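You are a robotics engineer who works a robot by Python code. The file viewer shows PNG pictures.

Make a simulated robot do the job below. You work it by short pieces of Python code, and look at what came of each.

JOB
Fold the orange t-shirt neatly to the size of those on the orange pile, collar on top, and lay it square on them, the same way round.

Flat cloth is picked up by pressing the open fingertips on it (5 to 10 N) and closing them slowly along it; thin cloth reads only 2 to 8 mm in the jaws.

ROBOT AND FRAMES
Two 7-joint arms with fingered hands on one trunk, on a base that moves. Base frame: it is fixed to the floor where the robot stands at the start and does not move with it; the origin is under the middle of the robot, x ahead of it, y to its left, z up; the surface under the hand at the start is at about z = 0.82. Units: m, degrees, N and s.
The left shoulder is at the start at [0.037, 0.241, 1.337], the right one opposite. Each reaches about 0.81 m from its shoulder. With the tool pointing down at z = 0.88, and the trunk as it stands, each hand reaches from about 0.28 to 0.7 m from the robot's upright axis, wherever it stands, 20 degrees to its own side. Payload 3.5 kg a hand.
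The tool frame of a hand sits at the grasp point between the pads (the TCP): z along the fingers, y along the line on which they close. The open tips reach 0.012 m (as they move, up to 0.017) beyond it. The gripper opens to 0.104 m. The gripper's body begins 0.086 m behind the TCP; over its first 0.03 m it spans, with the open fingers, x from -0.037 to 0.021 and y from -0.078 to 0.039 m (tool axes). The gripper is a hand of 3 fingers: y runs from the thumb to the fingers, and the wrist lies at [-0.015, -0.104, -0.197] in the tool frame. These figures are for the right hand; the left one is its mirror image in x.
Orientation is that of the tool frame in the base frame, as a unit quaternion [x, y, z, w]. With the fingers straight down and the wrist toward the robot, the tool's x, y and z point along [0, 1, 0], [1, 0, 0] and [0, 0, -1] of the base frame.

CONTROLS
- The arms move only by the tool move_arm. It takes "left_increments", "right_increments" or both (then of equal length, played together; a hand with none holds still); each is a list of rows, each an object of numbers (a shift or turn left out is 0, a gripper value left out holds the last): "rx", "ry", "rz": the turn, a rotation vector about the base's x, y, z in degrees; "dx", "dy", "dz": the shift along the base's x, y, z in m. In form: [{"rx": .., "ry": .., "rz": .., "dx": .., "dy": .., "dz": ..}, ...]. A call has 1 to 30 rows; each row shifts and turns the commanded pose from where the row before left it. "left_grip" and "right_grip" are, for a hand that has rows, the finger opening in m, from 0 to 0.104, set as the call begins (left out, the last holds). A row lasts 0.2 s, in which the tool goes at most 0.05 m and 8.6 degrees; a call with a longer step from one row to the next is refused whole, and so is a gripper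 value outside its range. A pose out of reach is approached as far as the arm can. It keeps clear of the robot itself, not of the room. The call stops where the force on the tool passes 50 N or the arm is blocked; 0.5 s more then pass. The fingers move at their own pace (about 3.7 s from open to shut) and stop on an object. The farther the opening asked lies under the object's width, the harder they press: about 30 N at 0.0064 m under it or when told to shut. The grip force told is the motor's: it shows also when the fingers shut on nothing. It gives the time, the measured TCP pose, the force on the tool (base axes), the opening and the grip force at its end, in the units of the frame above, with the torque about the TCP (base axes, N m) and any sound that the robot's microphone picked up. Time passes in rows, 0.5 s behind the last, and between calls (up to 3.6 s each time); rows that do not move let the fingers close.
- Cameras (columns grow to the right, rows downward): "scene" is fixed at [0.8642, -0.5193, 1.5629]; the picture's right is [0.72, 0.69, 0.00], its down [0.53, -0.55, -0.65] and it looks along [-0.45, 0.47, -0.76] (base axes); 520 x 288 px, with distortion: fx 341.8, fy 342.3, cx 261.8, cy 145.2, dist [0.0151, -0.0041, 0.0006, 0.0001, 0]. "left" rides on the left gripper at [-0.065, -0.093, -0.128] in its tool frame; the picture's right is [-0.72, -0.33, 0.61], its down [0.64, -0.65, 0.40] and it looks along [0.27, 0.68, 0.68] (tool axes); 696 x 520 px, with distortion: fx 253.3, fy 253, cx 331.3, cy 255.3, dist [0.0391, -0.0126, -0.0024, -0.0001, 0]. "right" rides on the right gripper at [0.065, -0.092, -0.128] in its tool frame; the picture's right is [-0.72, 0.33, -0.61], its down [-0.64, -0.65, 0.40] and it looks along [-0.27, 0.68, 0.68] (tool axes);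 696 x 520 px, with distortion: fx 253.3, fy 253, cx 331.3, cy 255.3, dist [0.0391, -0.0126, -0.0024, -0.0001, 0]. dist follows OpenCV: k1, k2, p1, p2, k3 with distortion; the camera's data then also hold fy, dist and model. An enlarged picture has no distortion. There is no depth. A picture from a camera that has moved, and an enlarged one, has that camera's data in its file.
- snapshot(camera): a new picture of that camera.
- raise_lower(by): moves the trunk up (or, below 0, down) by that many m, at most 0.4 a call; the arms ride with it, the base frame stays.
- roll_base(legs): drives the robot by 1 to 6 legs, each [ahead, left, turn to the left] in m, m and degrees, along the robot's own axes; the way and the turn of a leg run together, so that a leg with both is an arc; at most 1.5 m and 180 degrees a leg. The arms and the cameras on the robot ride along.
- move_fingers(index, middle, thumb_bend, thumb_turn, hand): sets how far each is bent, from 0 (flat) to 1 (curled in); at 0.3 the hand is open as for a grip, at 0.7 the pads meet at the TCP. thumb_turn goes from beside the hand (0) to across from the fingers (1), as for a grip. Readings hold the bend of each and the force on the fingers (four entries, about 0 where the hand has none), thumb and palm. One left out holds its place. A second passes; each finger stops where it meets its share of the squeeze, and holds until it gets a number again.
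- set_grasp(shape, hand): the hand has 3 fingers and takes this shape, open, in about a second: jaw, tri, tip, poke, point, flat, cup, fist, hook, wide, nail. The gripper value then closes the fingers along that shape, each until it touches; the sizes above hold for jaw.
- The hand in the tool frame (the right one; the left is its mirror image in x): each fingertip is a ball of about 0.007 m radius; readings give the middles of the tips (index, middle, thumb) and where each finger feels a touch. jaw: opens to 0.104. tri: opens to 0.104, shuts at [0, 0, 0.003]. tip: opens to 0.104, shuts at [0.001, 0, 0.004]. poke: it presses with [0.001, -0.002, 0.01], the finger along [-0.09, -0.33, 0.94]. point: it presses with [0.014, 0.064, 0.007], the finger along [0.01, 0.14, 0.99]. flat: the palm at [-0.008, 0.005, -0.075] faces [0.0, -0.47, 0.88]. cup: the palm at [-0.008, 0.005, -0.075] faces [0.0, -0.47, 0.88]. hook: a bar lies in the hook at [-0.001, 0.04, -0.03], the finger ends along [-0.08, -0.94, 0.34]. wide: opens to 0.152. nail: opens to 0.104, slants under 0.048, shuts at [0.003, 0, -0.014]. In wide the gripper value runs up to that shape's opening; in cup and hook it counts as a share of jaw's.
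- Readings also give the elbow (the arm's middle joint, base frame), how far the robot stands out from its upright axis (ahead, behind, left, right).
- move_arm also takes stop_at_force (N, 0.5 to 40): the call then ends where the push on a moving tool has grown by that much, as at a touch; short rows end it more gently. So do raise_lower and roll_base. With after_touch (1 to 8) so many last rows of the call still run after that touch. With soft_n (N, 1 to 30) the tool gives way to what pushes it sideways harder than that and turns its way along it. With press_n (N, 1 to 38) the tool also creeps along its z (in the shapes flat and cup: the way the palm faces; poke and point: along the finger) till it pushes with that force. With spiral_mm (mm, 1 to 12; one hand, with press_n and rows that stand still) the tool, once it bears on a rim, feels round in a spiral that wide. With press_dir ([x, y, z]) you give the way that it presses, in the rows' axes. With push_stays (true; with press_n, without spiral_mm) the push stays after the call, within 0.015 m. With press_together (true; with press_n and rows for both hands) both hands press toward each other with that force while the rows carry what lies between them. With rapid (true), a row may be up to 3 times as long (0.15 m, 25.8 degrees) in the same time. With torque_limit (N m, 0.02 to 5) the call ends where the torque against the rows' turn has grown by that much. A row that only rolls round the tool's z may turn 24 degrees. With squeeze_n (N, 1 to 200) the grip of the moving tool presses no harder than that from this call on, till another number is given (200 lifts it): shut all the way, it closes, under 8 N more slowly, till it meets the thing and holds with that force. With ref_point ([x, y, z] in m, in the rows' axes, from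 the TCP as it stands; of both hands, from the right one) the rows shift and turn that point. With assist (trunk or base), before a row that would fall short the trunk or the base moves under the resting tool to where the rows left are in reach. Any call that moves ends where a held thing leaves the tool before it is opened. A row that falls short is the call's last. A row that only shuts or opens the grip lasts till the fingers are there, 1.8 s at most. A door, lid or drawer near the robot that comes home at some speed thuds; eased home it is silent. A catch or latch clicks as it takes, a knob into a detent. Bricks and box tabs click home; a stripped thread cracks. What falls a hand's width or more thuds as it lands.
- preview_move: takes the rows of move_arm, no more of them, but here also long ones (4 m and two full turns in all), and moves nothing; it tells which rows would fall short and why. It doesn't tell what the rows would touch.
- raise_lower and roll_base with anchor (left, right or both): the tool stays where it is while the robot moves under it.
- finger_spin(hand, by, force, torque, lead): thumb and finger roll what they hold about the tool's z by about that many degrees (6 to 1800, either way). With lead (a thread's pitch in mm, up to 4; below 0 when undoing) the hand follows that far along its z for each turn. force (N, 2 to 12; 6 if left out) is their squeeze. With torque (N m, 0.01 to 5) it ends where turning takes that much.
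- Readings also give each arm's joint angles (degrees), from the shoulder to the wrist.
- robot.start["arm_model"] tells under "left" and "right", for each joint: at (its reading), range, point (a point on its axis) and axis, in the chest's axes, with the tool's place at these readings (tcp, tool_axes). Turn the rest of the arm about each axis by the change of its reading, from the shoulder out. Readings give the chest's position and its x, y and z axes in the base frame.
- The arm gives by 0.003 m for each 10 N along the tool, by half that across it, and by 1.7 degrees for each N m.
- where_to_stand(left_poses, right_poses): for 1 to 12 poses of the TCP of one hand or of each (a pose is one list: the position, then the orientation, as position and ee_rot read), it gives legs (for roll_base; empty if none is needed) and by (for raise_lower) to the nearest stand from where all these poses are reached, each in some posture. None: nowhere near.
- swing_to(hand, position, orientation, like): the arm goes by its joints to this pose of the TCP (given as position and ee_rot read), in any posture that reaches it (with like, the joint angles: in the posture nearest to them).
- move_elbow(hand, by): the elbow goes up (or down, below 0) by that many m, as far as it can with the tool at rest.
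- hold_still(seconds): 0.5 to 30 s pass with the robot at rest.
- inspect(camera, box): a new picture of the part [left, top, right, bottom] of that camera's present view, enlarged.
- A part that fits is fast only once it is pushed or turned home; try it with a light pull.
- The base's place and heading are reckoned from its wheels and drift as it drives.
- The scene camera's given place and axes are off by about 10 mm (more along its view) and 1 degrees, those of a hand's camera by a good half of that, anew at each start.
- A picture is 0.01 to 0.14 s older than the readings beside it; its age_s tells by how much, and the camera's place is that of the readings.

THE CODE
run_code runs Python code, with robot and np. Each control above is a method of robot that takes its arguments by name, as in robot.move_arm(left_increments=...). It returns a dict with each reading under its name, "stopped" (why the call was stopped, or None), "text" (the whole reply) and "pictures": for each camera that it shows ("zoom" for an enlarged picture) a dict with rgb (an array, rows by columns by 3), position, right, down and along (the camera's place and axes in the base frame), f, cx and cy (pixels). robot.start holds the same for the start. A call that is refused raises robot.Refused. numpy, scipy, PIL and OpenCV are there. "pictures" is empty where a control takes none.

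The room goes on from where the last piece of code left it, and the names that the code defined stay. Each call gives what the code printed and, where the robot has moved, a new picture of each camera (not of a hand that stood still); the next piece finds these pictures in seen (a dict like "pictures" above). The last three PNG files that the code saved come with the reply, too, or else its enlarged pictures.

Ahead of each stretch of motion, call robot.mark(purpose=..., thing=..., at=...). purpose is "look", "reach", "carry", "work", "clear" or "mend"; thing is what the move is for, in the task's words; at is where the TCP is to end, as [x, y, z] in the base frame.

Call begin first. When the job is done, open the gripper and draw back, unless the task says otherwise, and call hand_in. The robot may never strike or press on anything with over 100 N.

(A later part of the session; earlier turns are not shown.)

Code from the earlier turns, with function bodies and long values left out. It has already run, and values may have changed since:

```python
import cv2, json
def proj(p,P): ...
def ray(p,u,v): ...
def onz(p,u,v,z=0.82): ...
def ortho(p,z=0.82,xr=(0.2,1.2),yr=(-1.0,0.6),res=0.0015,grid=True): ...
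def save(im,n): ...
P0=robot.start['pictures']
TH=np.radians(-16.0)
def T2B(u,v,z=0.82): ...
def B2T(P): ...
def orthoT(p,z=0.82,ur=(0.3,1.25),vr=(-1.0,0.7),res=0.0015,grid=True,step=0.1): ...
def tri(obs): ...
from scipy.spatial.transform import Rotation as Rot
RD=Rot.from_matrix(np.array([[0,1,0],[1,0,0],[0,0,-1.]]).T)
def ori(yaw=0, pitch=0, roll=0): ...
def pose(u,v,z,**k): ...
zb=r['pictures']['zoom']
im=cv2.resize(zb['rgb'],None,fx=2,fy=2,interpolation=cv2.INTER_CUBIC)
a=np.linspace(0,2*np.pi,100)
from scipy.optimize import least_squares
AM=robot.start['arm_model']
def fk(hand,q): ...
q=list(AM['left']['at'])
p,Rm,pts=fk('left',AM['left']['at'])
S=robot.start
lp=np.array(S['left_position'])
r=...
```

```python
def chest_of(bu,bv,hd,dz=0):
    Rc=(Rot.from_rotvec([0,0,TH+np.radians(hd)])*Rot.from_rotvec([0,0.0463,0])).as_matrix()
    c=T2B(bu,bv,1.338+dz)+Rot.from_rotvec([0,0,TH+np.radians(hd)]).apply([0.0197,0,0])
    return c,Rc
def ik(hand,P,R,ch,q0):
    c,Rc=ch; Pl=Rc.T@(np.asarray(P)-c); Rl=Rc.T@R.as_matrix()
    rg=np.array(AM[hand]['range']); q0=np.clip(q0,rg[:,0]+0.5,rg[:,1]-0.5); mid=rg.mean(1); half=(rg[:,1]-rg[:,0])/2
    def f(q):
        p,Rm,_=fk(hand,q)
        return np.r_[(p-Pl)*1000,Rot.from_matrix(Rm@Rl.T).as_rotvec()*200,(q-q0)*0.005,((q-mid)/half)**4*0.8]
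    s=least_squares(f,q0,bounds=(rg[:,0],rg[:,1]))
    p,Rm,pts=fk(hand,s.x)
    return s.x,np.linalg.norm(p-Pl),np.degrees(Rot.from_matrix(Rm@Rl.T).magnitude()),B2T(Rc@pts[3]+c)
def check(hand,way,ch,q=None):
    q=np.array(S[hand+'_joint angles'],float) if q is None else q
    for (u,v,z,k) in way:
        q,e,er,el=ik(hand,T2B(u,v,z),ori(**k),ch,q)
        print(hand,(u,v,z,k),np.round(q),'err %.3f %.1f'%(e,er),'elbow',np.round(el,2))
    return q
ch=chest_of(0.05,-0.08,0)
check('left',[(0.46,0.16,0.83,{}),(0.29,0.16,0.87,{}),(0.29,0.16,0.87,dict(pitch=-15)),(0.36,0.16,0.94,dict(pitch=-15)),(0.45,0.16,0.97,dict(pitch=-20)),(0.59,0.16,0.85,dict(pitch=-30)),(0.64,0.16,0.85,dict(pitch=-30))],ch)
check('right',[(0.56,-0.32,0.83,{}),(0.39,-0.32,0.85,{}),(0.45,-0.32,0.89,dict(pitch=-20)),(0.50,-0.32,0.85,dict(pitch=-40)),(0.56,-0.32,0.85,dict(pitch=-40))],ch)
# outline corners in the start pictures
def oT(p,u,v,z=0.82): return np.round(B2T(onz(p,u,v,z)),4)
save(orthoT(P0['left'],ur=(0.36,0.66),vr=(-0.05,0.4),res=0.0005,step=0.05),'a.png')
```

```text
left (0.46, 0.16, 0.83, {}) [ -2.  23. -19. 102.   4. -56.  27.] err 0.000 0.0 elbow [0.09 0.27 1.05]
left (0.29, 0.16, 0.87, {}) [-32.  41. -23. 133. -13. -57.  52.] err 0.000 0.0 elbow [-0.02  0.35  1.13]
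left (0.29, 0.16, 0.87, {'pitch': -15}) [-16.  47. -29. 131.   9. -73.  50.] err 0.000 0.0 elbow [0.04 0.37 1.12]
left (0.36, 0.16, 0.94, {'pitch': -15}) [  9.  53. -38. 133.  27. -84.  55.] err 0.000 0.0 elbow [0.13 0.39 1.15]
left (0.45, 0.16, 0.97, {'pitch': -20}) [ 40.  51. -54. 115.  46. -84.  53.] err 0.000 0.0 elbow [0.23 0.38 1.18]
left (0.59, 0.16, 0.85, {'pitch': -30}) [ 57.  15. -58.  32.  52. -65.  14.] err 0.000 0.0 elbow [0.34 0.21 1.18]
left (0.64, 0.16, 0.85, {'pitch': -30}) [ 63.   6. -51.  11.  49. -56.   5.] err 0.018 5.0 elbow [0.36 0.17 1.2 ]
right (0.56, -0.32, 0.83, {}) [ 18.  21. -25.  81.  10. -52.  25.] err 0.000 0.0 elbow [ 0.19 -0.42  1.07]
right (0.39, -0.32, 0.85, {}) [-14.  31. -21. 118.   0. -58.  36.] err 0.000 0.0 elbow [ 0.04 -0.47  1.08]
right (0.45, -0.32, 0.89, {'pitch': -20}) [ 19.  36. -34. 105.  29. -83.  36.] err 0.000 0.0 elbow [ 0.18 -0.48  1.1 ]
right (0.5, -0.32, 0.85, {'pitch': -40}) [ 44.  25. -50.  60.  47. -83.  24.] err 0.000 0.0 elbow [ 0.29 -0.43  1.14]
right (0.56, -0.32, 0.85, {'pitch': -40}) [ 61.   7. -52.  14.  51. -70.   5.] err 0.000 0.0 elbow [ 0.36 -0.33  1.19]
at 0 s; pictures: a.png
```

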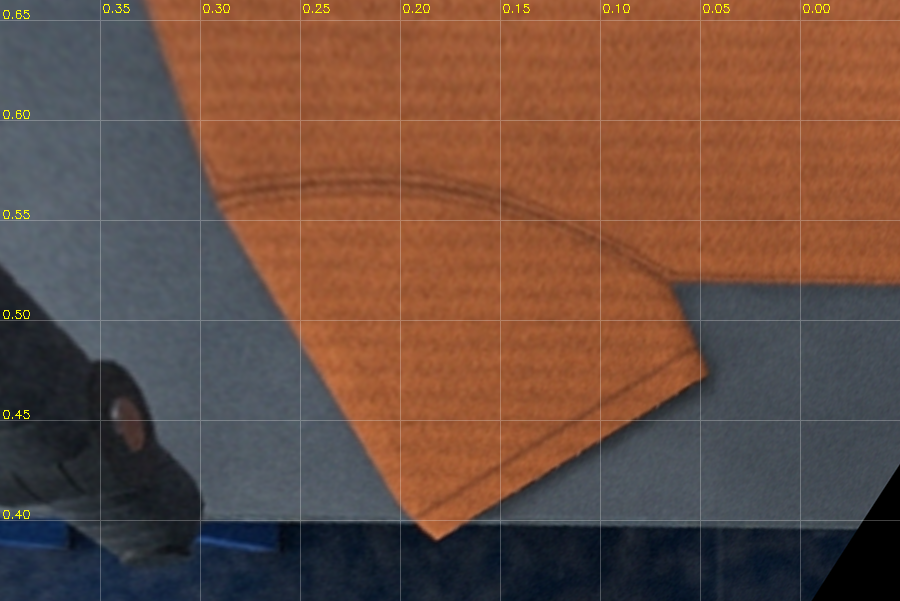

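```python
ST={'r':robot.start}
def upd(r):
    ST['r']=r; return r
def base_T(r=None):
    r=r or ST['r']; x,y,h=r['robot x, y, heading']; q=B2T(np.array([x,y,0])); return np.round([q[0],q[1],h-np.degrees(TH)],4)
def leg_to(u,v,hd=0):
    x,y,h=ST['r']['robot x, y, heading']; d=T2B(u,v,0)[:2]-[x,y]; H=np.degrees(TH)+hd; t=H-h
    a=np.radians(h+t/2); k=1 if abs(t)<1e-3 else np.radians(t)/2/np.sin(np.radians(t)/2)
    return [float(k*(d[0]*np.cos(a)+d[1]*np.sin(a))),float(k*(-d[0]*np.sin(a)+d[1]*np.cos(a))),float(t)]
def show(r=None):
    r=r or ST['r']
    print('t',r['time_s'],'stopped',r['stopped'],'base',base_T(r))
    for h in ('left','right'):
        Rr=Rot.from_rotvec([0,0,-TH])*Rot.from_quat(r[h+'_ee_rot'])*RD.inv()
        e=Rr.as_euler('ZXY',degrees=True)
        print(h,np.round(B2T(np.array(r[h+'_position'])),4),'yaw/roll/pitch',np.round([e[0],e[1],-e[2]],1),'F',np.round(B2T(np.array(r[h+'_wrist_force'])),1),'w',r[h+'_width'],'gf',r[h+'_grip_force'],'ff',r[h+'_finger forces'],'q',np.round(r[h+'_joint angles']))
robot.mark(purpose='reach',thing='orange t-shirt',at=[float(a) for a in T2B(0.455,0.16,0.835)])
lg=leg_to(0.05,-0.09); print(lg)
r=upd(robot.roll_base(legs=[lg])); show()
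P1={k:robot.snapshot(camera=k)['pictures'][k] for k in ('left','right','scene')}
save(orthoT(P1['left']),'a.png'); save(orthoT(P1['right'],z=0.858,ur=(0.4,1.0),vr=(-0.9,-0.2),res=0.0008,step=0.05),'b.png'); save(orthoT(P1['right']),'c.png')
```

```text
[0.040648529596867905, -0.0993152247081078, -15.9]
t 1.9 stopped None base [ 0.0565 -0.0908  0.    ]
left [ 0.522  -0.0302  1.1272] yaw/roll/pitch [ 0.1  0.  -0. ] F [0.4 0.  0.4] w 0.1035 gf 0.0 ff [0.0, 0.1, 0.1, 0.0, 0.0, 0.0] q [  39.   -5.  -29.  113.   -6. -115.   27.]
right [ 0.5031 -0.4063  1.088 ] yaw/roll/pitch [ 0.2 -0.1 -0.1] F [-0.   0.5 -0.4] w 0.1037 gf 0.1 ff [0.0, 0.0, 0.1, 0.0, 0.0, 0.0] q [ 22.  40.  -6. 124.  36. -95.  25.]
at 2 s; pictures: scene, right, left, a.png, b.png, c.png
```

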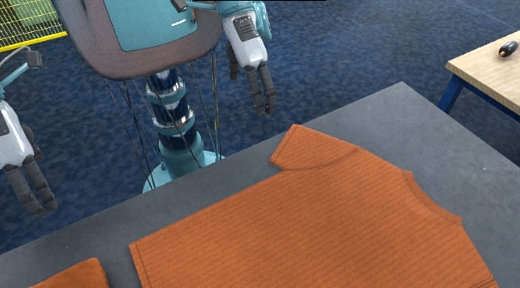

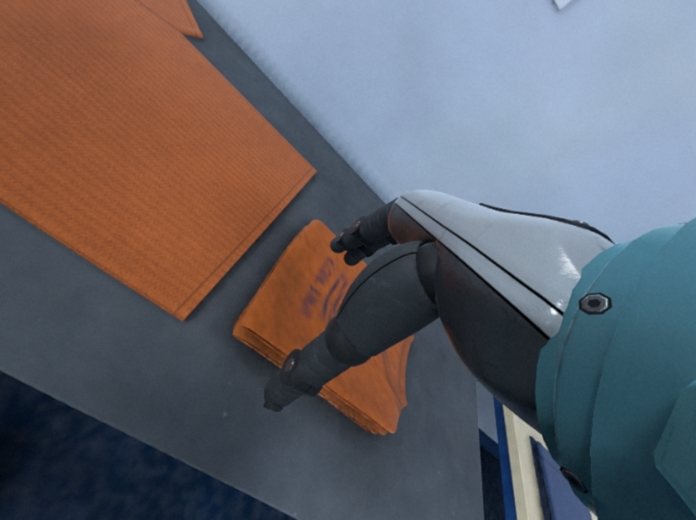

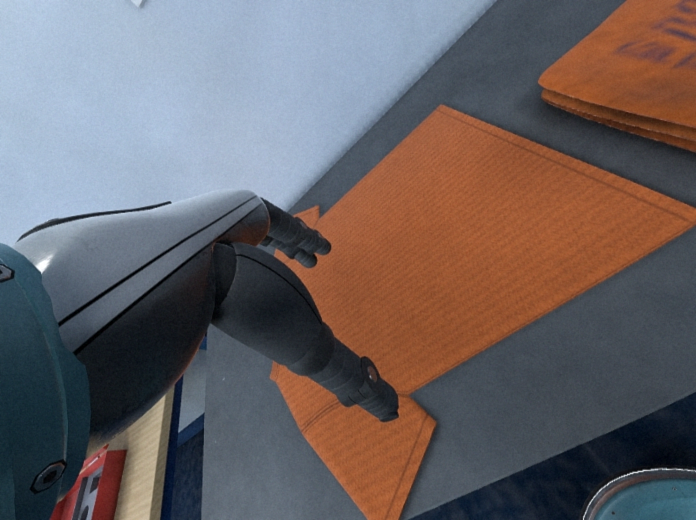

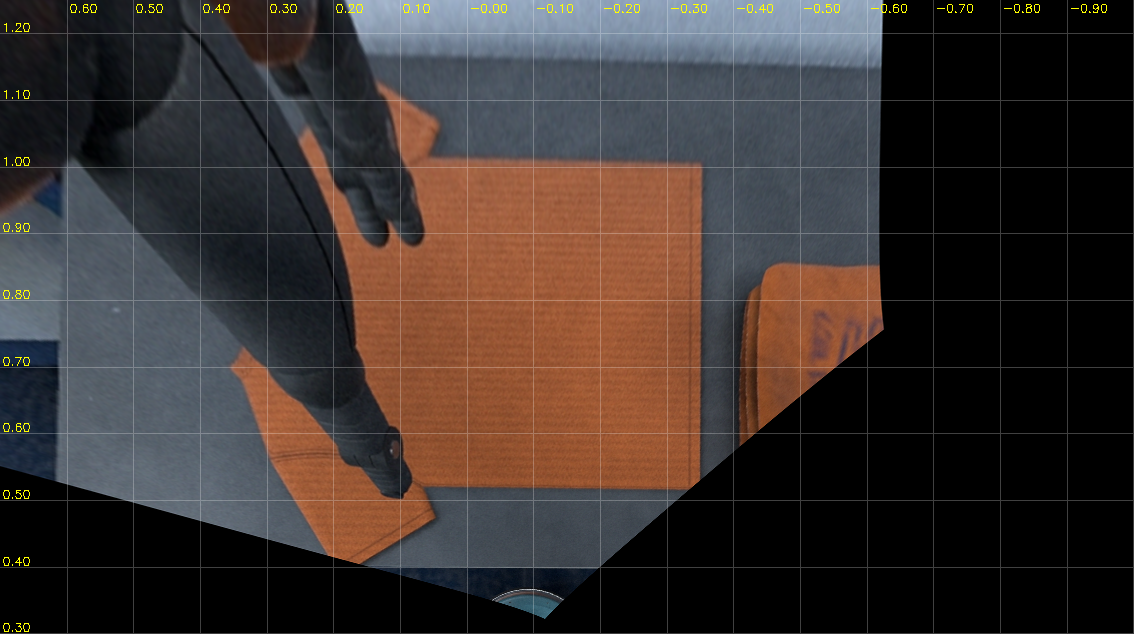

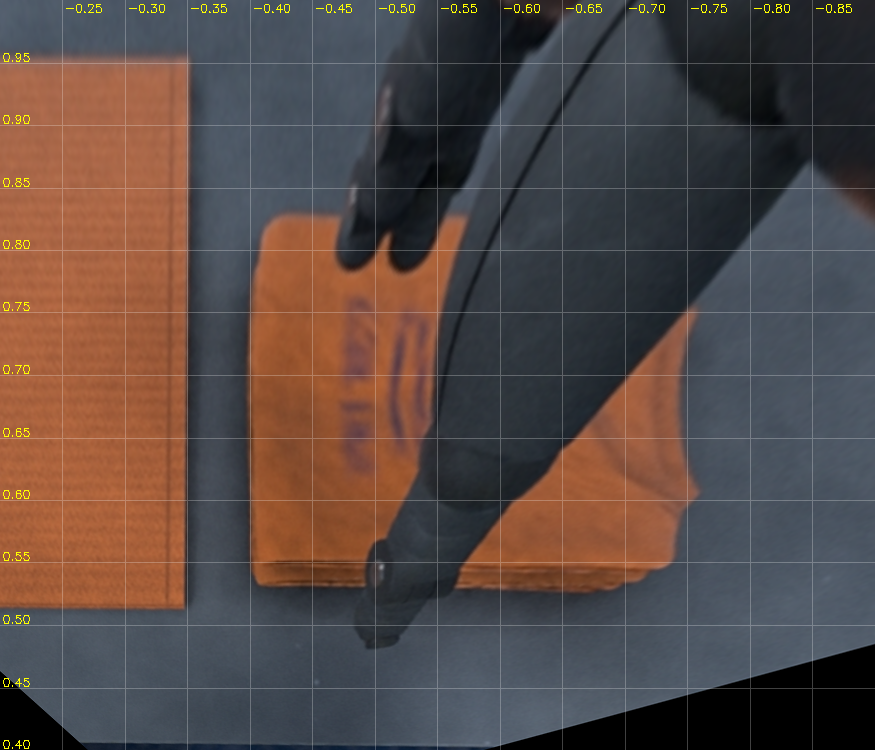

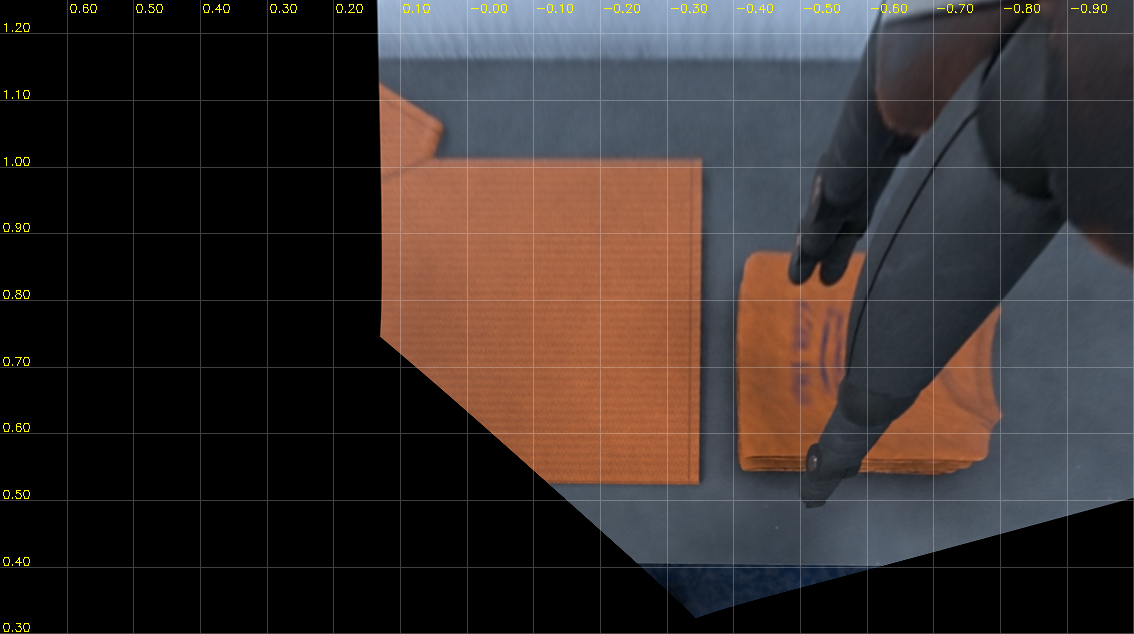

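```python
from scipy.spatial.transform import Slerp
from scipy.interpolate import PchipInterpolator
def curT(h):
    r=ST['r']; Rr=Rot.from_rotvec([0,0,-TH])*Rot.from_quat(r[h+'_ee_rot'])*RD.inv(); e=Rr.as_euler('ZXY',degrees=True)
    return np.r_[B2T(np.array(r[h+'_position'])),e[0],-e[2],e[1]]   # u v z yaw pitch roll
def rows_from(W):
    out=[]
    for a,b in zip(W[:-1],W[1:]):
        d=T2B(*b[:3])-T2B(*a[:3]); rv=(ori(*b[3:6])*ori(*a[3:6]).inv()).as_rotvec(degrees=True)
        out.append(dict(dx=float(d[0]),dy=float(d[1]),dz=float(d[2]),rx=float(rv[0]),ry=float(rv[1]),rz=float(rv[2])))
    return out
def full(w): return np.r_[w,np.zeros(6-len(w))].astype(float)
def plan(left=None,right=None,step=0.035,rot=6.5,n=None,start=None):
    ways={h:np.array([(start or {}).get(h,curT(h))]+[full(w) for w in ws]) for h,ws in (('left',left),('right',right)) if ws is not None}
    seg=np.max([np.maximum(np.linalg.norm(np.diff(W[:,:3],axis=0),axis=1)/step,np.linalg.norm(np.diff(W[:,3:],axis=0),axis=1)/rot) for W in ways.values()],axis=0)+1e-3
    t=np.r_[0,np.cumsum(seg)]
    n=n or int(np.ceil(t[-1]))+1
    w=np.ones(n)
    if n>=4: w[0]=w[-1]=0.5
    s=np.r_[0,np.cumsum(w)]/w.sum()*t[-1]
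    paths={h:PchipInterpolator(t,W)(s) for h,W in ways.items()}
    ST['paths']=paths
    return {h+'_increments':rows_from(p) for h,p in paths.items()}
def prev(pl):
    print(len(list(pl.values())[0]),'rows;',robot.preview_move(**pl)['text'])
def go(pl,**k):
    r=upd(robot.move_arm(**pl,**k)); show(); return r
def mark(p,u,v,z,thing='orange t-shirt'): robot.mark(purpose=p,thing=thing,at=[float(a) for a in T2B(u,v,z)])
def snap(*ks): return {k:robot.snapshot(camera=k)['pictures'][k] for k in (ks or ('left','right','scene'))}
pl=plan(left=[(0.462,0.15,0.92),(0.455,0.168,0.855)],right=[(0.556,-0.33,0.92),(0.563,-0.324,0.855)])
prev(pl)
mark('reach',0.455,0.168,0.835)
r=go(pl,left_grip=0.045,right_grip=0.045)
print(r['left_fingertips'],r['right_fingertips'])
P2=snap()
save(orthoT(P2['left'],ur=(0.36,0.66),vr=(-0.05,0.4),res=0.0005,step=0.05),'a.png')
save(orthoT(P2['right'],ur=(0.45,0.75),vr=(-0.5,-0.1),res=0.0005,step=0.05),'b.png')
```

```text
11 rows; every row is in reach
left fingertips at the last pose, as now bent (base frame): [[0.538, 0.014, 0.852], [0.543, 0.03, 0.851], [0.427, 0.052, 0.853]]
right fingertips at the last pose, as now bent (base frame): [[0.509, -0.477, 0.852], [0.506, -0.494, 0.851], [0.395, -0.451, 0.853]]
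t 4.5 stopped None base [ 0.0566 -0.091  -0.1   ]
left [0.455 0.167 0.855] yaw/roll/pitch [-0.  0. -0.] F [0.5 0.2 0.6] w 0.0451 gf 0.0 ff [0.1, 0.0, 0.0, 0.0, 0.0, 0.0] q [ -2.  32. -21. 108.   9. -58.  32.]
right [ 0.5629 -0.3251  0.8546] yaw/roll/pitch [ 0.2 -0.1 -0.1] F [-0.2  0.4  0.1] w 0.0442 gf 0.0 ff [0.0, 0.0, 0.0, 0.0, 0.0, 0.0] q [ 19.  21. -25.  85.  11. -58.  26.]
[[-0.0057, 0.0291, 0.0047], [0.0113, 0.0294, 0.004], [0.0002, -0.0301, 0.0028]] [[0.0055, 0.0294, 0.0037], [-0.0117, 0.0293, 0.0035], [0.0003, -0.0298, 0.0026]]
at 4 s; pictures: scene, right, left, a.png, b.png
```

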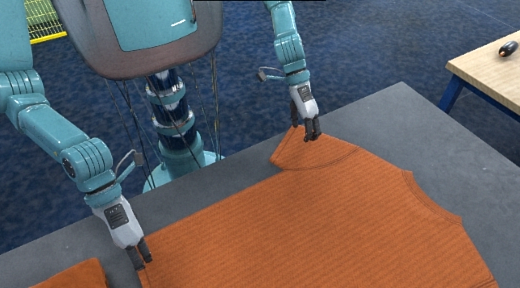

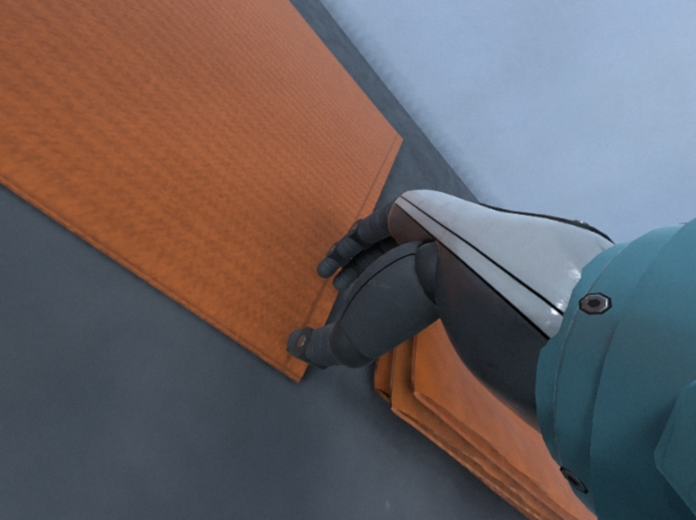

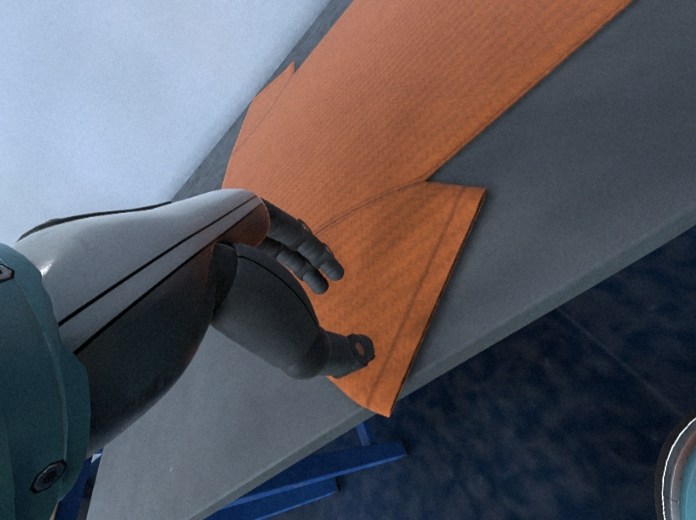

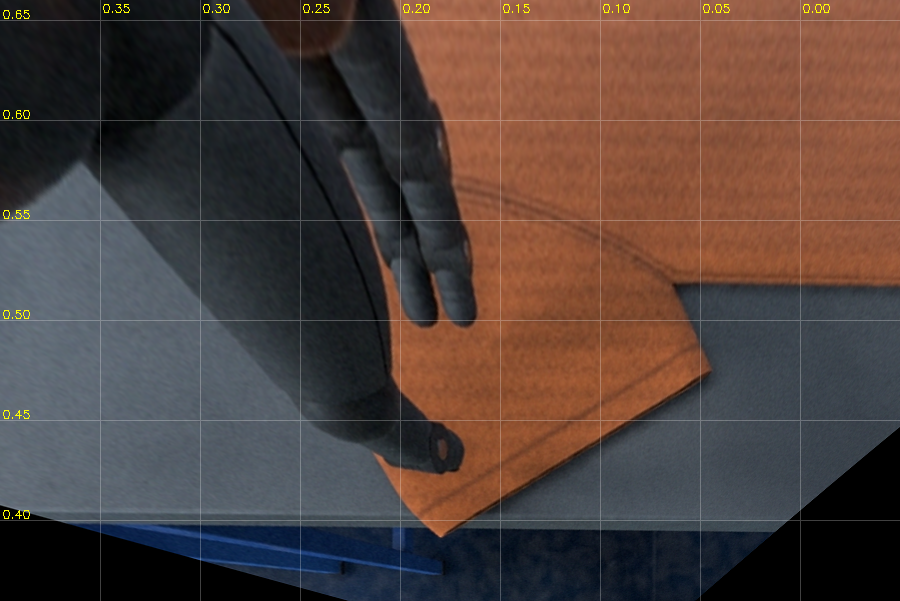

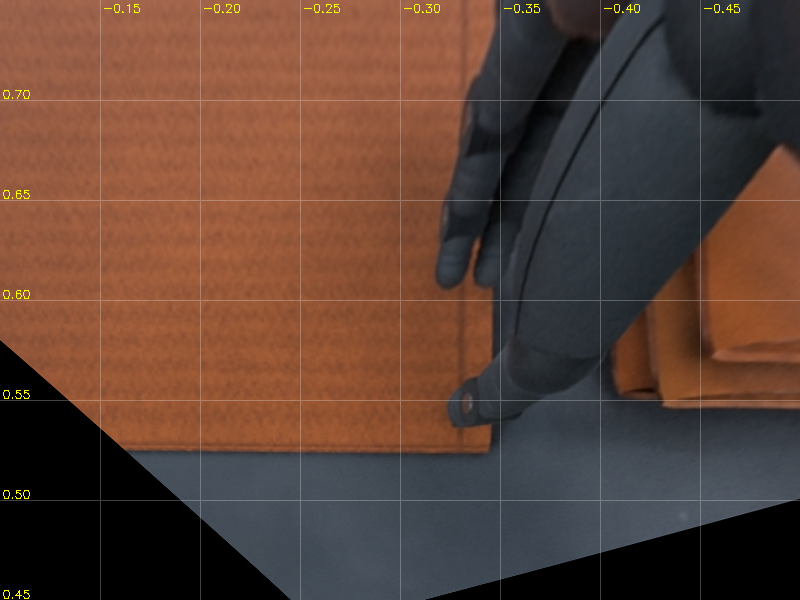

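```python
def rowT(du=0,dv=0,dz=0):
    d=T2B(du,dv,dz); return dict(dx=float(d[0]),dy=float(d[1]),dz=float(d[2]))
L=[rowT(0,0,-0.008),rowT(0,0,-0.004)]+[rowT()]*5
R=[rowT(0.001,0.002,-0.008),rowT(0.001,0.001,-0.004)]+[rowT()]*5
r=go(dict(left_increments=L,right_increments=R),press_n=7); print(r['text'])
```

```text
t 6.0 stopped None base [ 0.0566 -0.091  -0.1   ]
left [0.4558 0.1674 0.8328] yaw/roll/pitch [0.2 0.  0.3] F [-0.4 -0.   9.1] w 0.0458 gf 0.0 ff [0.0, 0.0, 0.1, 0.1, 0.0, 0.0] q [ -2.  30. -22. 103.   7. -54.  32.]
right [ 0.5656 -0.322   0.8332] yaw/roll/pitch [0.1 0.  0.3] F [-1.1 -0.4  7. ] w 0.0449 gf 0.0 ff [0.0, 0.1, 0.0, 0.1, 0.1, 0.0] q [ 19.  20. -26.  80.   9. -53.  26.]
time_s: 6.0
left_position: [0.4843, 0.0353, 0.8328]
left_ee_rot: [0.798, 0.603, 0.002, 0.002]
left_wrist_force: [-0.4, 0.1, 9.1]
left_mean force: [0.09, 0.02, 4.31]
left_moment: [0.1, 0.11, 0.06]
left_width: 0.0458
left_grip_force: 0.0
left_shape: jaw
left_bend: [0.53, 0.53, 0.51, 1.0]
left_finger forces: [0.0, 0.0, 0.1, 0.1, 0.0, 0.0]
left_fingertips: [[-0.0057, 0.0291, 0.0047], [0.0116, 0.0292, 0.0051], [0.0002, -0.0301, 0.0028]]
left_joint angles: [-1.8, 30.1, -21.9, 103.3, 7.0, -54.0, 32.1]
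left_elbow: [0.172, 0.252, 1.07]
right_position: [0.4549, -0.4654, 0.8332]
right_ee_rot: [0.798, 0.602, 0.002, 0.002]
right_wrist_force: [-1.2, -0.1, 7.0]
right_mean force: [-0.8, 0.04, 4.29]
right_moment: [0.0, -0.01, 0.02]
right_width: 0.0449
right_grip_force: 0.0
right_shape: jaw
right_bend: [0.53, 0.53, 0.53, 1.0]
right_finger forces: [0.0, 0.1, 0.0, 0.1, 0.1, 0.0]
right_fingertips: [[0.0055, 0.0294, 0.0037], [-0.0114, 0.0294, 0.0039], [0.0008, -0.0306, 0.0027]]
right_joint angles: [19.2, 19.7, -26.0, 79.9, 9.2, -53.0, 25.8]
right_elbow: [0.073, -0.461, 1.068]
left joints allow a turn about the tool's z of: [200.0, -70.0]
right joints allow a turn about the tool's z of: [100.0, -80.0]
trunk travel left (down, up): [-0.432, 0.322]
robot x, y, heading: [0.0293, -0.1031, -16.1]
stands out: [0.58, 0.24, 0.46, 0.4]
chest position: [0.0408, -0.1079, 1.3381]
chest axes: [[0.9605, -0.2746, -0.0453], [0.2749, 0.9615, 0.0], [0.0435, -0.0125, 0.999]]
at 6 s; pictures: scene, right, left
```

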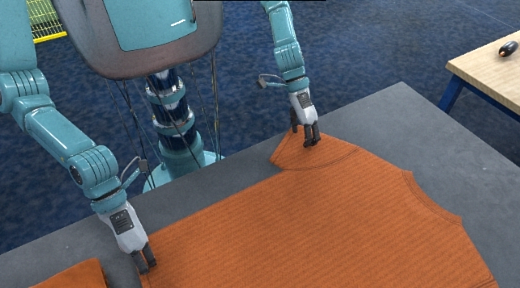

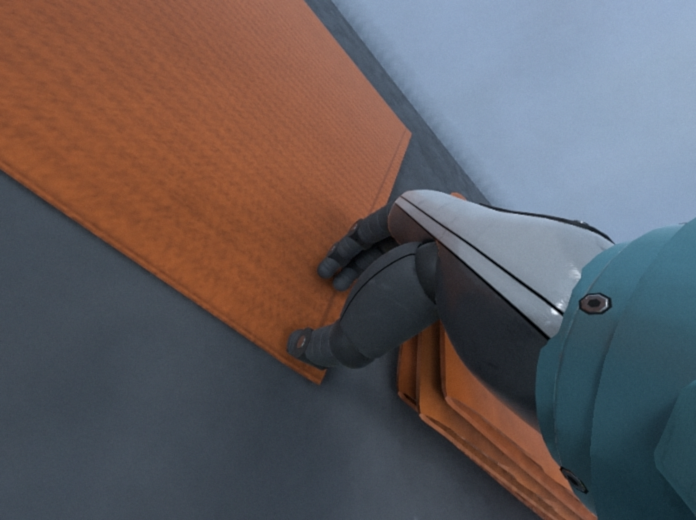

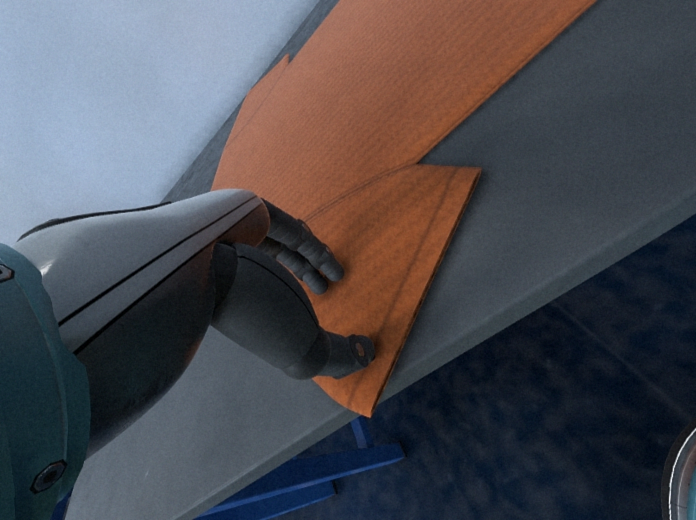

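```python
r=go(dict(left_increments=[rowT()]*9,right_increments=[rowT()]*9),press_n=7,left_grip=0.0,right_grip=0.0)
print(r['left_fingertips'],r['right_fingertips'])
def zoom(c,box,n=None):
    p=robot.inspect(camera=c,box=box)['pictures']['zoom']
    if n: save(p['rgb'],n)
    return p
zoom('left',[250,220,450,400],'a.png'); zoom('right',[220,220,420,400],'b.png');
```

```text
t 10.4 stopped None base [ 0.0566 -0.091  -0.1   ]
left [0.4561 0.1673 0.8339] yaw/roll/pitch [-0.  -0.1  0.3] F [ 0.  -0.7  7.5] w 0.0 gf 29.8 ff [0.0, 0.0, 0.0, 0.0, 0.0, 0.0] q [ -2.  30. -22. 104.   7. -54.  32.]
right [ 0.5662 -0.3209  0.8339] yaw/roll/pitch [0.1 0.1 0.2] F [-1.2  0.8  7.2] w 0.0 gf 30.1 ff [0.1, 0.0, 0.0, 0.0, 0.0, 0.1] q [ 19.  20. -26.  80.   9. -53.  26.]
[[-0.0069, 0.004, 0.0042], [0.0096, 0.0044, 0.0045], [0.0007, -0.0091, 0.0038]] [[0.0067, 0.0026, 0.0034], [-0.012, 0.0036, 0.0031], [-0.0011, -0.0092, 0.0044]]
at 10 s; pictures: scene, right, left, a.png, b.png
```

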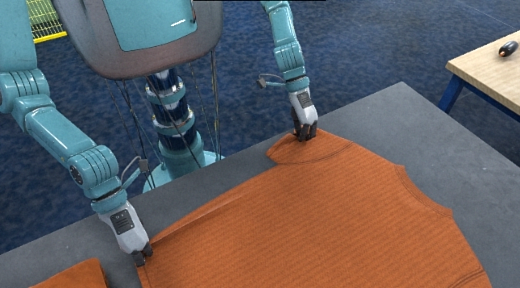

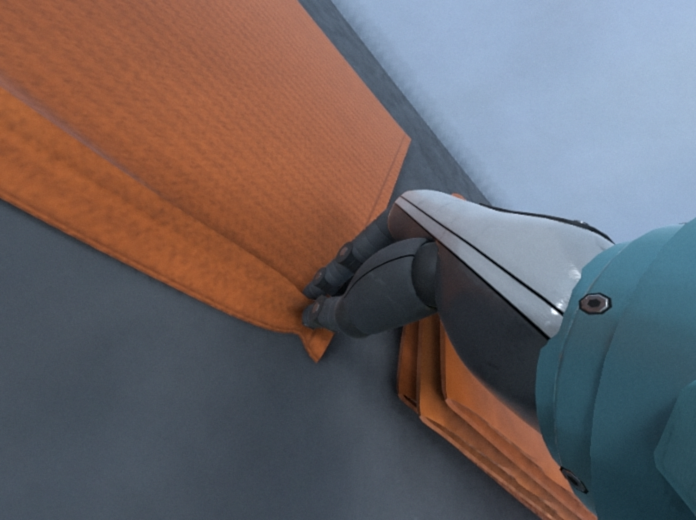

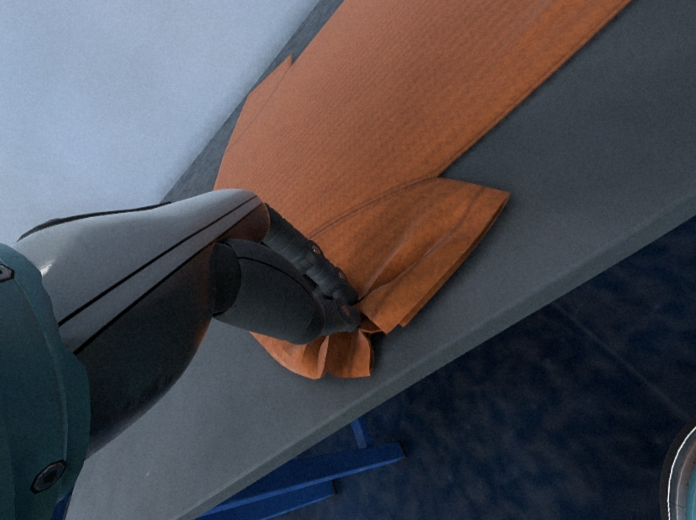

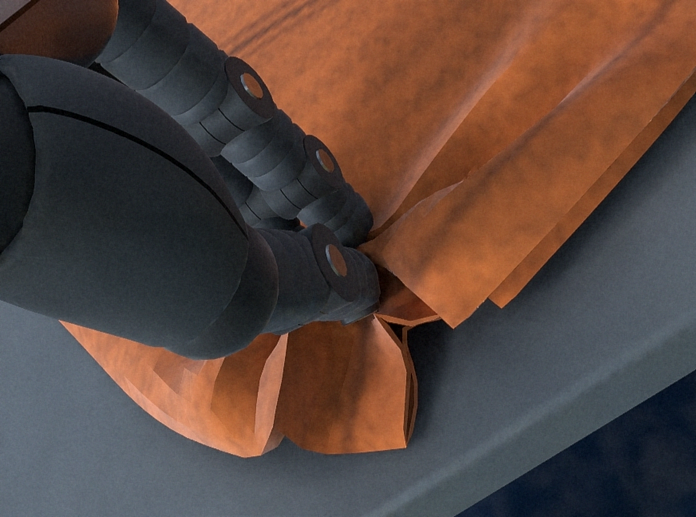

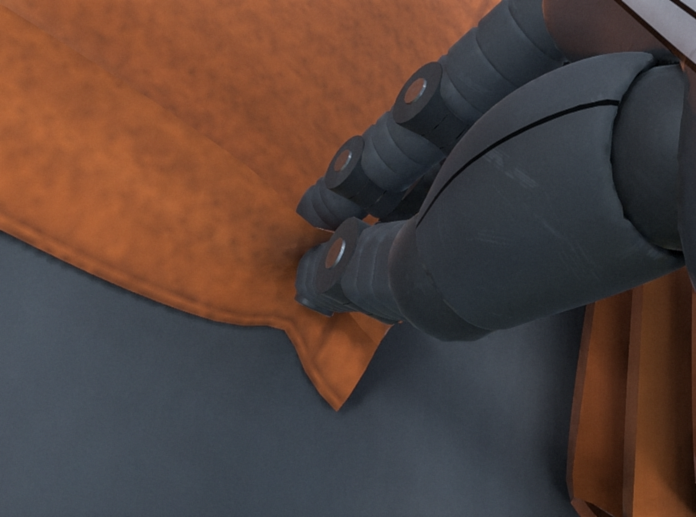

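```python
mark('work',0.30,0.167,0.87)
pl=plan(left=[(0.452,0.167,0.85),(0.435,0.167,0.868,0,-4)],right=[(0.562,-0.321,0.85),(0.545,-0.321,0.865,0,-4)],step=0.012)
r=go(pl)
zoom('left',[250,220,450,400],'a.png'); zoom('right',[220,220,420,400],'b.png');
save(orthoT(snap('scene')['scene'],ur=(0.3,1.05),vr=(-0.6,0.6),res=0.0012),'c.png')
```

```text
t 11.8 stopped None base [ 0.0566 -0.091  -0.1   ]
left [0.4335 0.1668 0.8639] yaw/roll/pitch [-0.   0.1 -4.5] F [ 0.7  0.2 -0.1] w 0.0 gf 29.9 ff [0.1, 0.0, 0.1, 0.1, 0.0, 0.0] q [ -3.  33. -21. 112.  12. -65.  32.]
right [ 0.5442 -0.3218  0.8618] yaw/roll/pitch [-0.  -0.2 -4.2] F [-0.2  0.7 -0.4] w 0.0 gf 30.8 ff [0.0, 0.1, 0.0, 0.1, 0.0, 0.0] q [ 18.  22. -25.  89.  12. -64.  26.]
at 12 s; pictures: scene, right, left, a.png, b.png, c.png
```

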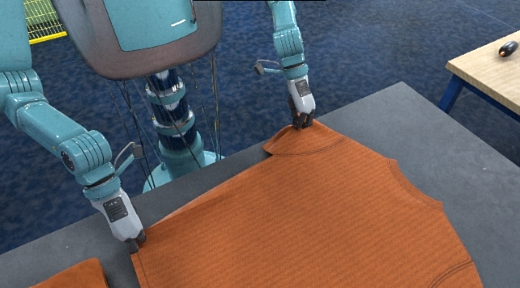

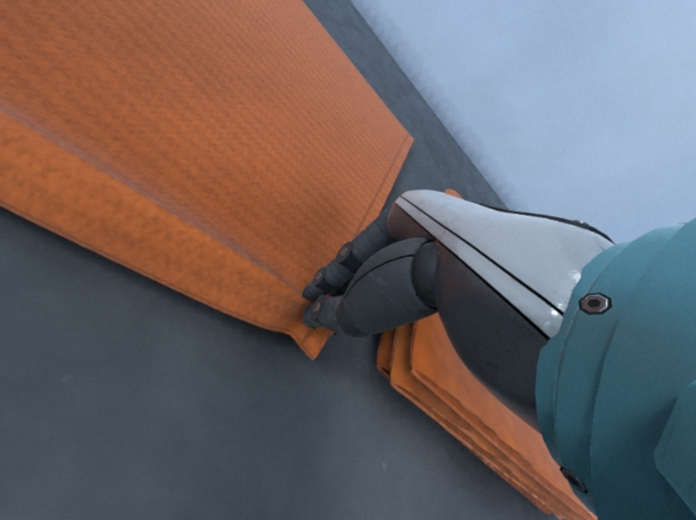

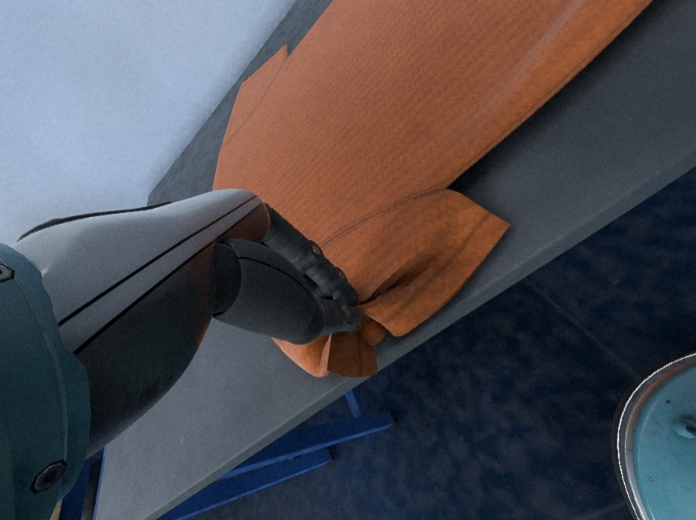

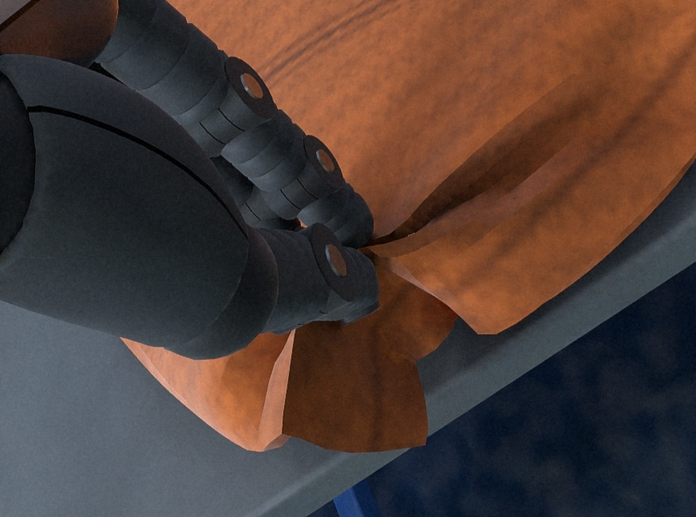

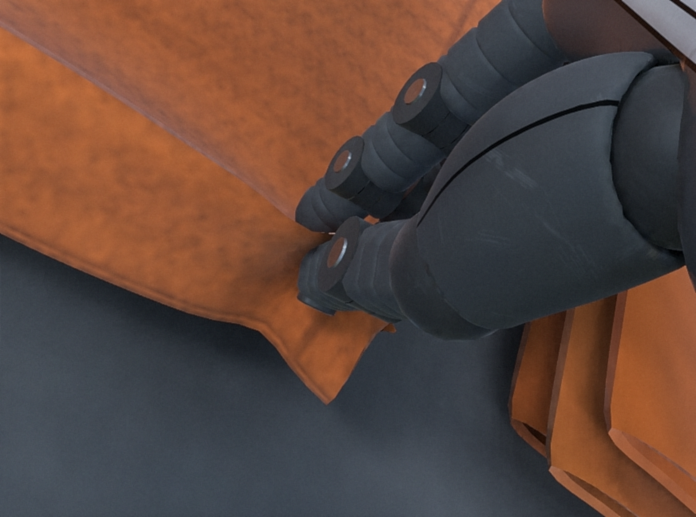

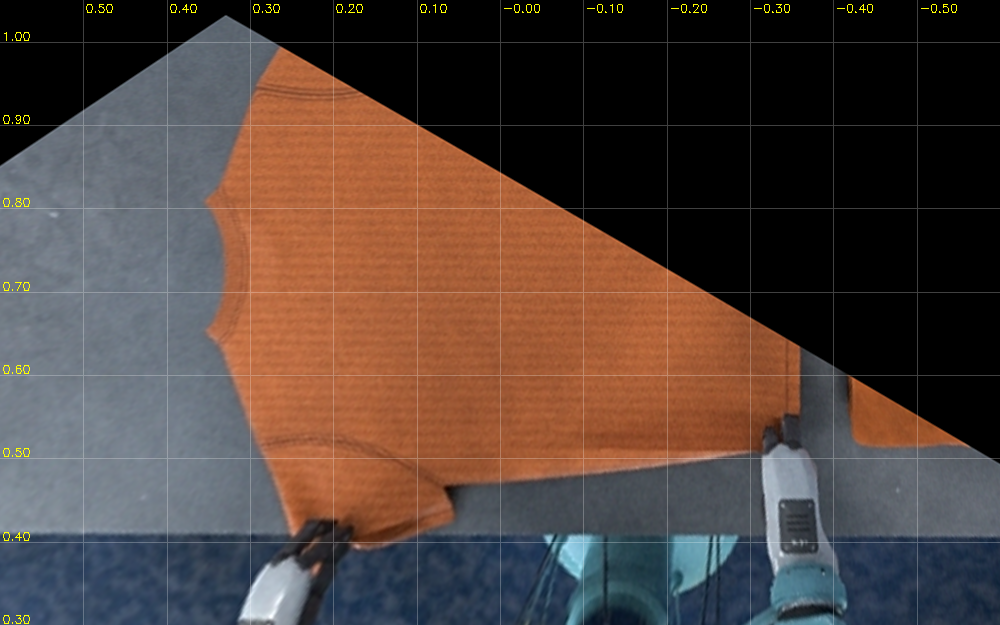

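```python
pl=plan(left=[(0.297,0.167,0.872,0,-14)],right=[(0.406,-0.322,0.865,0,-14)],step=0.02)
prev(pl)
if 'every row' in robot.preview_move(**pl)['text']:
    r=go(pl)
    P3=snap()
    save(orthoT(P3['scene'],ur=(0.25,1.05),vr=(-0.6,0.6),res=0.0012),'a.png')
    save(orthoT(P3['left'],ur=(0.25,1.05),vr=(-0.6,0.6),res=0.0012),'b.png')
    save(orthoT(P3['right'],ur=(0.25,1.05),vr=(-0.6,0.6),res=0.0012),'c.png')
```

```text
8 rows; every row is in reach
left fingertips at the last pose, as now bent (base frame): [[0.333, 0.072, 0.868], [0.337, 0.088, 0.867], [0.323, 0.082, 0.871]]
right fingertips at the last pose, as now bent (base frame): [[0.305, -0.415, 0.86], [0.3, -0.433, 0.86], [0.291, -0.42, 0.863]]
t 14.5 stopped None base [ 0.0566 -0.091  -0.1   ]
left [0.2974 0.1672 0.8732] yaw/roll/pitch [  0.1  -0.1 -13.8] F [0.6 1.5 0. ] w 0.0 gf 30.0 ff [0.1, 0.0, 0.1, 0.0, 0.0, 0.0] q [-24.  40. -16. 131.  11. -72.  38.]
right [ 0.4054 -0.3224  0.8649] yaw/roll/pitch [ -0.3   0.  -14. ] F [ 0.   0.2 -0.4] w 0.0 gf 30.2 ff [0.0, 0.1, 0.0, 0.0, 0.0, 0.1] q [  0.  29. -23. 114.  14. -79.  31.]
at 15 s; pictures: scene, right, left, a.png, b.png, c.png
```

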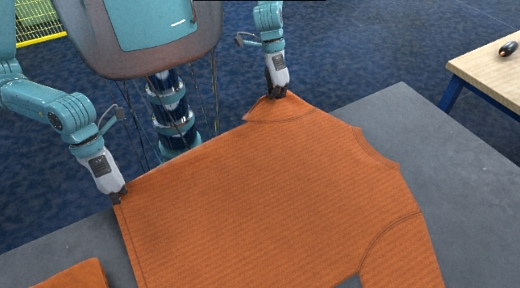

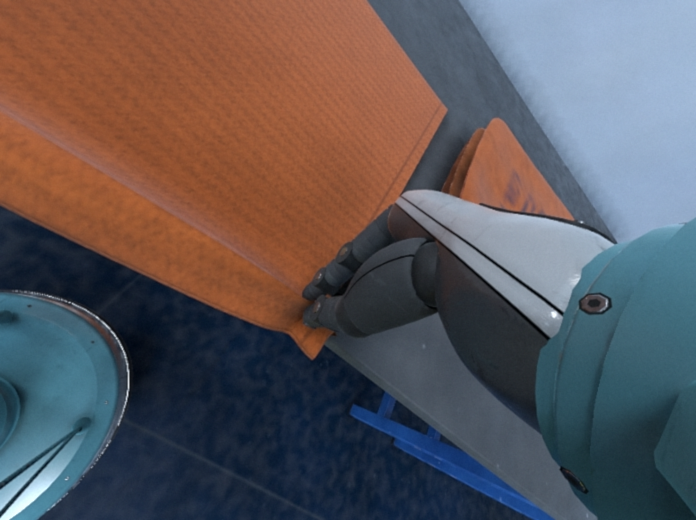

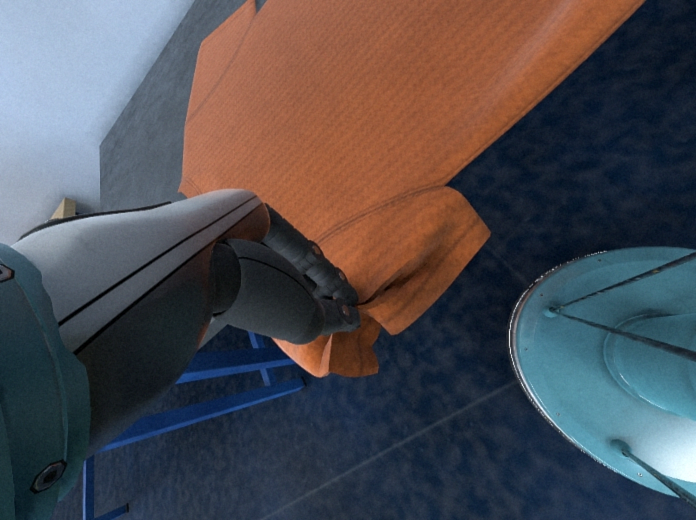

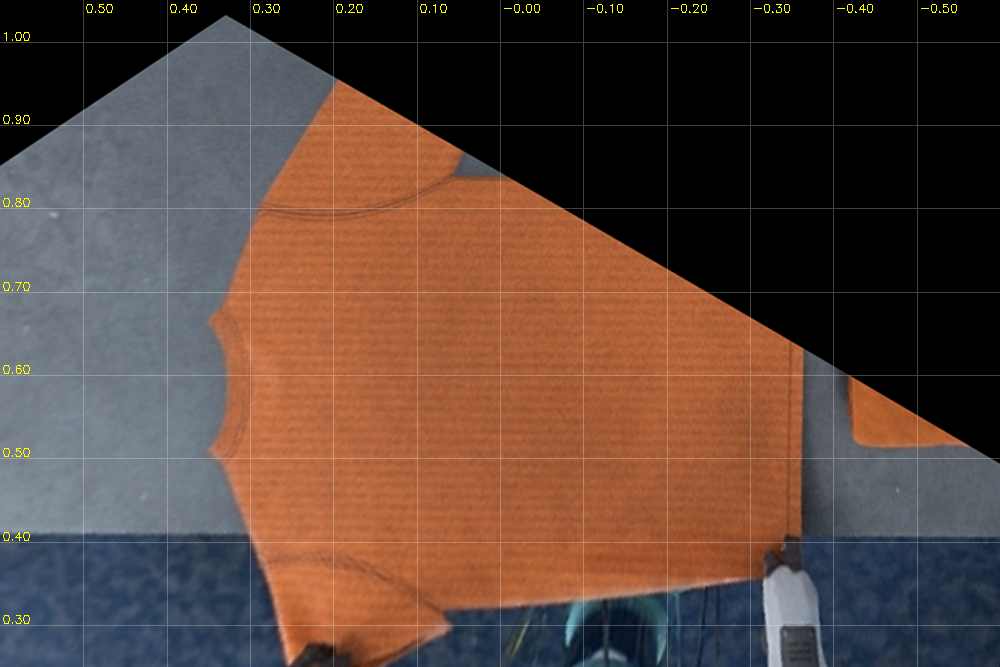

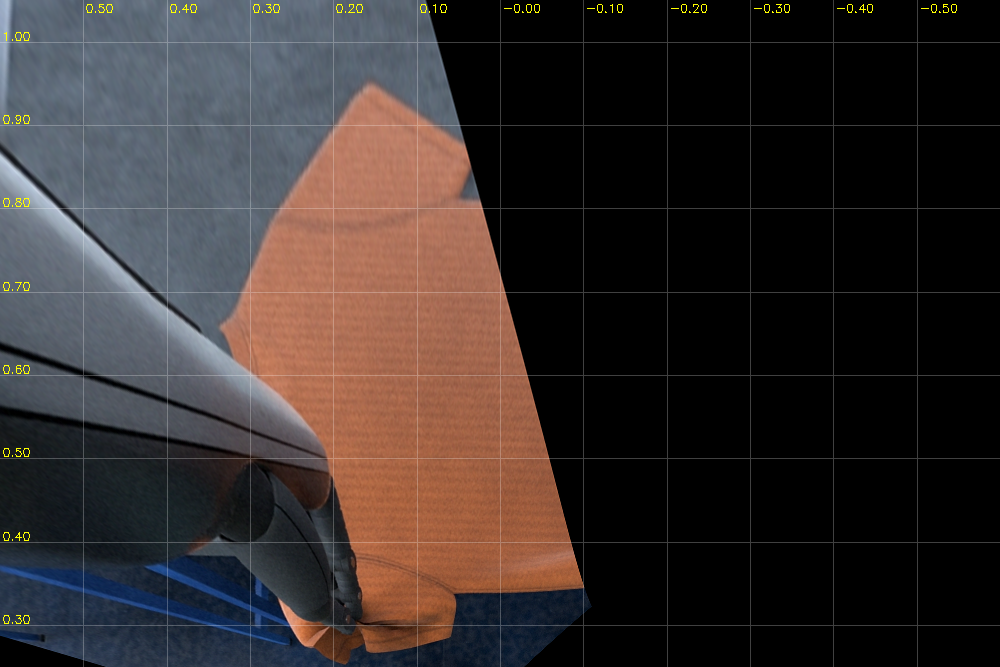

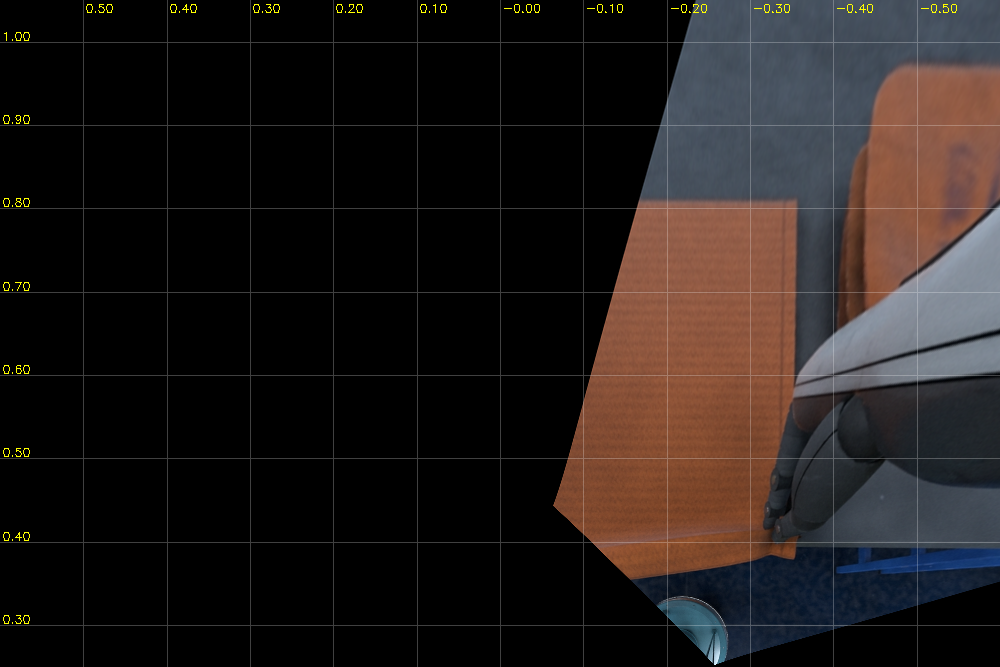

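```python
F=0.431
L=[];R=[]
for a,pl_,pr_,ru,rz in [(50,-18,-20,0.413,0.868),(80,-22,-27,0.425,0.870),(110,-26,-34,0.438,0.867),(140,-29,-40,0.449,0.858)]:
    L.append((F-0.130*np.cos(np.radians(a)),0.167,0.828+0.128*np.sin(np.radians(a)),0,pl_)); R.append((ru,-0.322,rz,0,pr_))
L.append((0.566,0.167,0.852,0,-32)); R.append((0.457,-0.322,0.847,0,-45))
pl=plan(left=L,right=R,step=0.028)
prev(pl)
if 'every row' in robot.preview_move(**pl)['text']:
    mark('work',0.566,0.167,0.852)
    r=go(pl)
    P4=snap()
    save(orthoT(P4['scene'],ur=(0.25,1.05),vr=(-0.6,0.6),res=0.0012),'a.png')
    zoom('scene',[100,100,420,288],'b.png')
```

```text
14 rows; every row is in reach
left fingertips at the last pose, as now bent (base frame): [[0.59, -0.002, 0.846], [0.594, 0.014, 0.847], [0.581, 0.008, 0.853]]
right fingertips at the last pose, as now bent (base frame): [[0.352, -0.428, 0.842], [0.347, -0.446, 0.842], [0.342, -0.435, 0.85]]
t 18.5 stopped None base [ 0.0566 -0.091  -0.1   ]
left [0.5662 0.167  0.8519] yaw/roll/pitch [ -0.1   0.1 -32. ] F [-1.7  3.6  0.8] w 0.0 gf 29.9 ff [0.1, 0.0, 0.0, 0.1, 0.0, 0.1] q [ 46.  14. -29.  44.  29. -77.   9.]
right [ 0.457  -0.3211  0.847 ] yaw/roll/pitch [  0.1   0.4 -44.8] F [-0.7 -0.4 -1. ] w 0.0 gf 30.5 ff [0.0, 0.0, 0.1, 0.0, 0.0, 0.0] q [ 31.  17. -27.  68.  29. -96.  17.]
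at 19 s; pictures: scene, right, left, a.png, b.png
```

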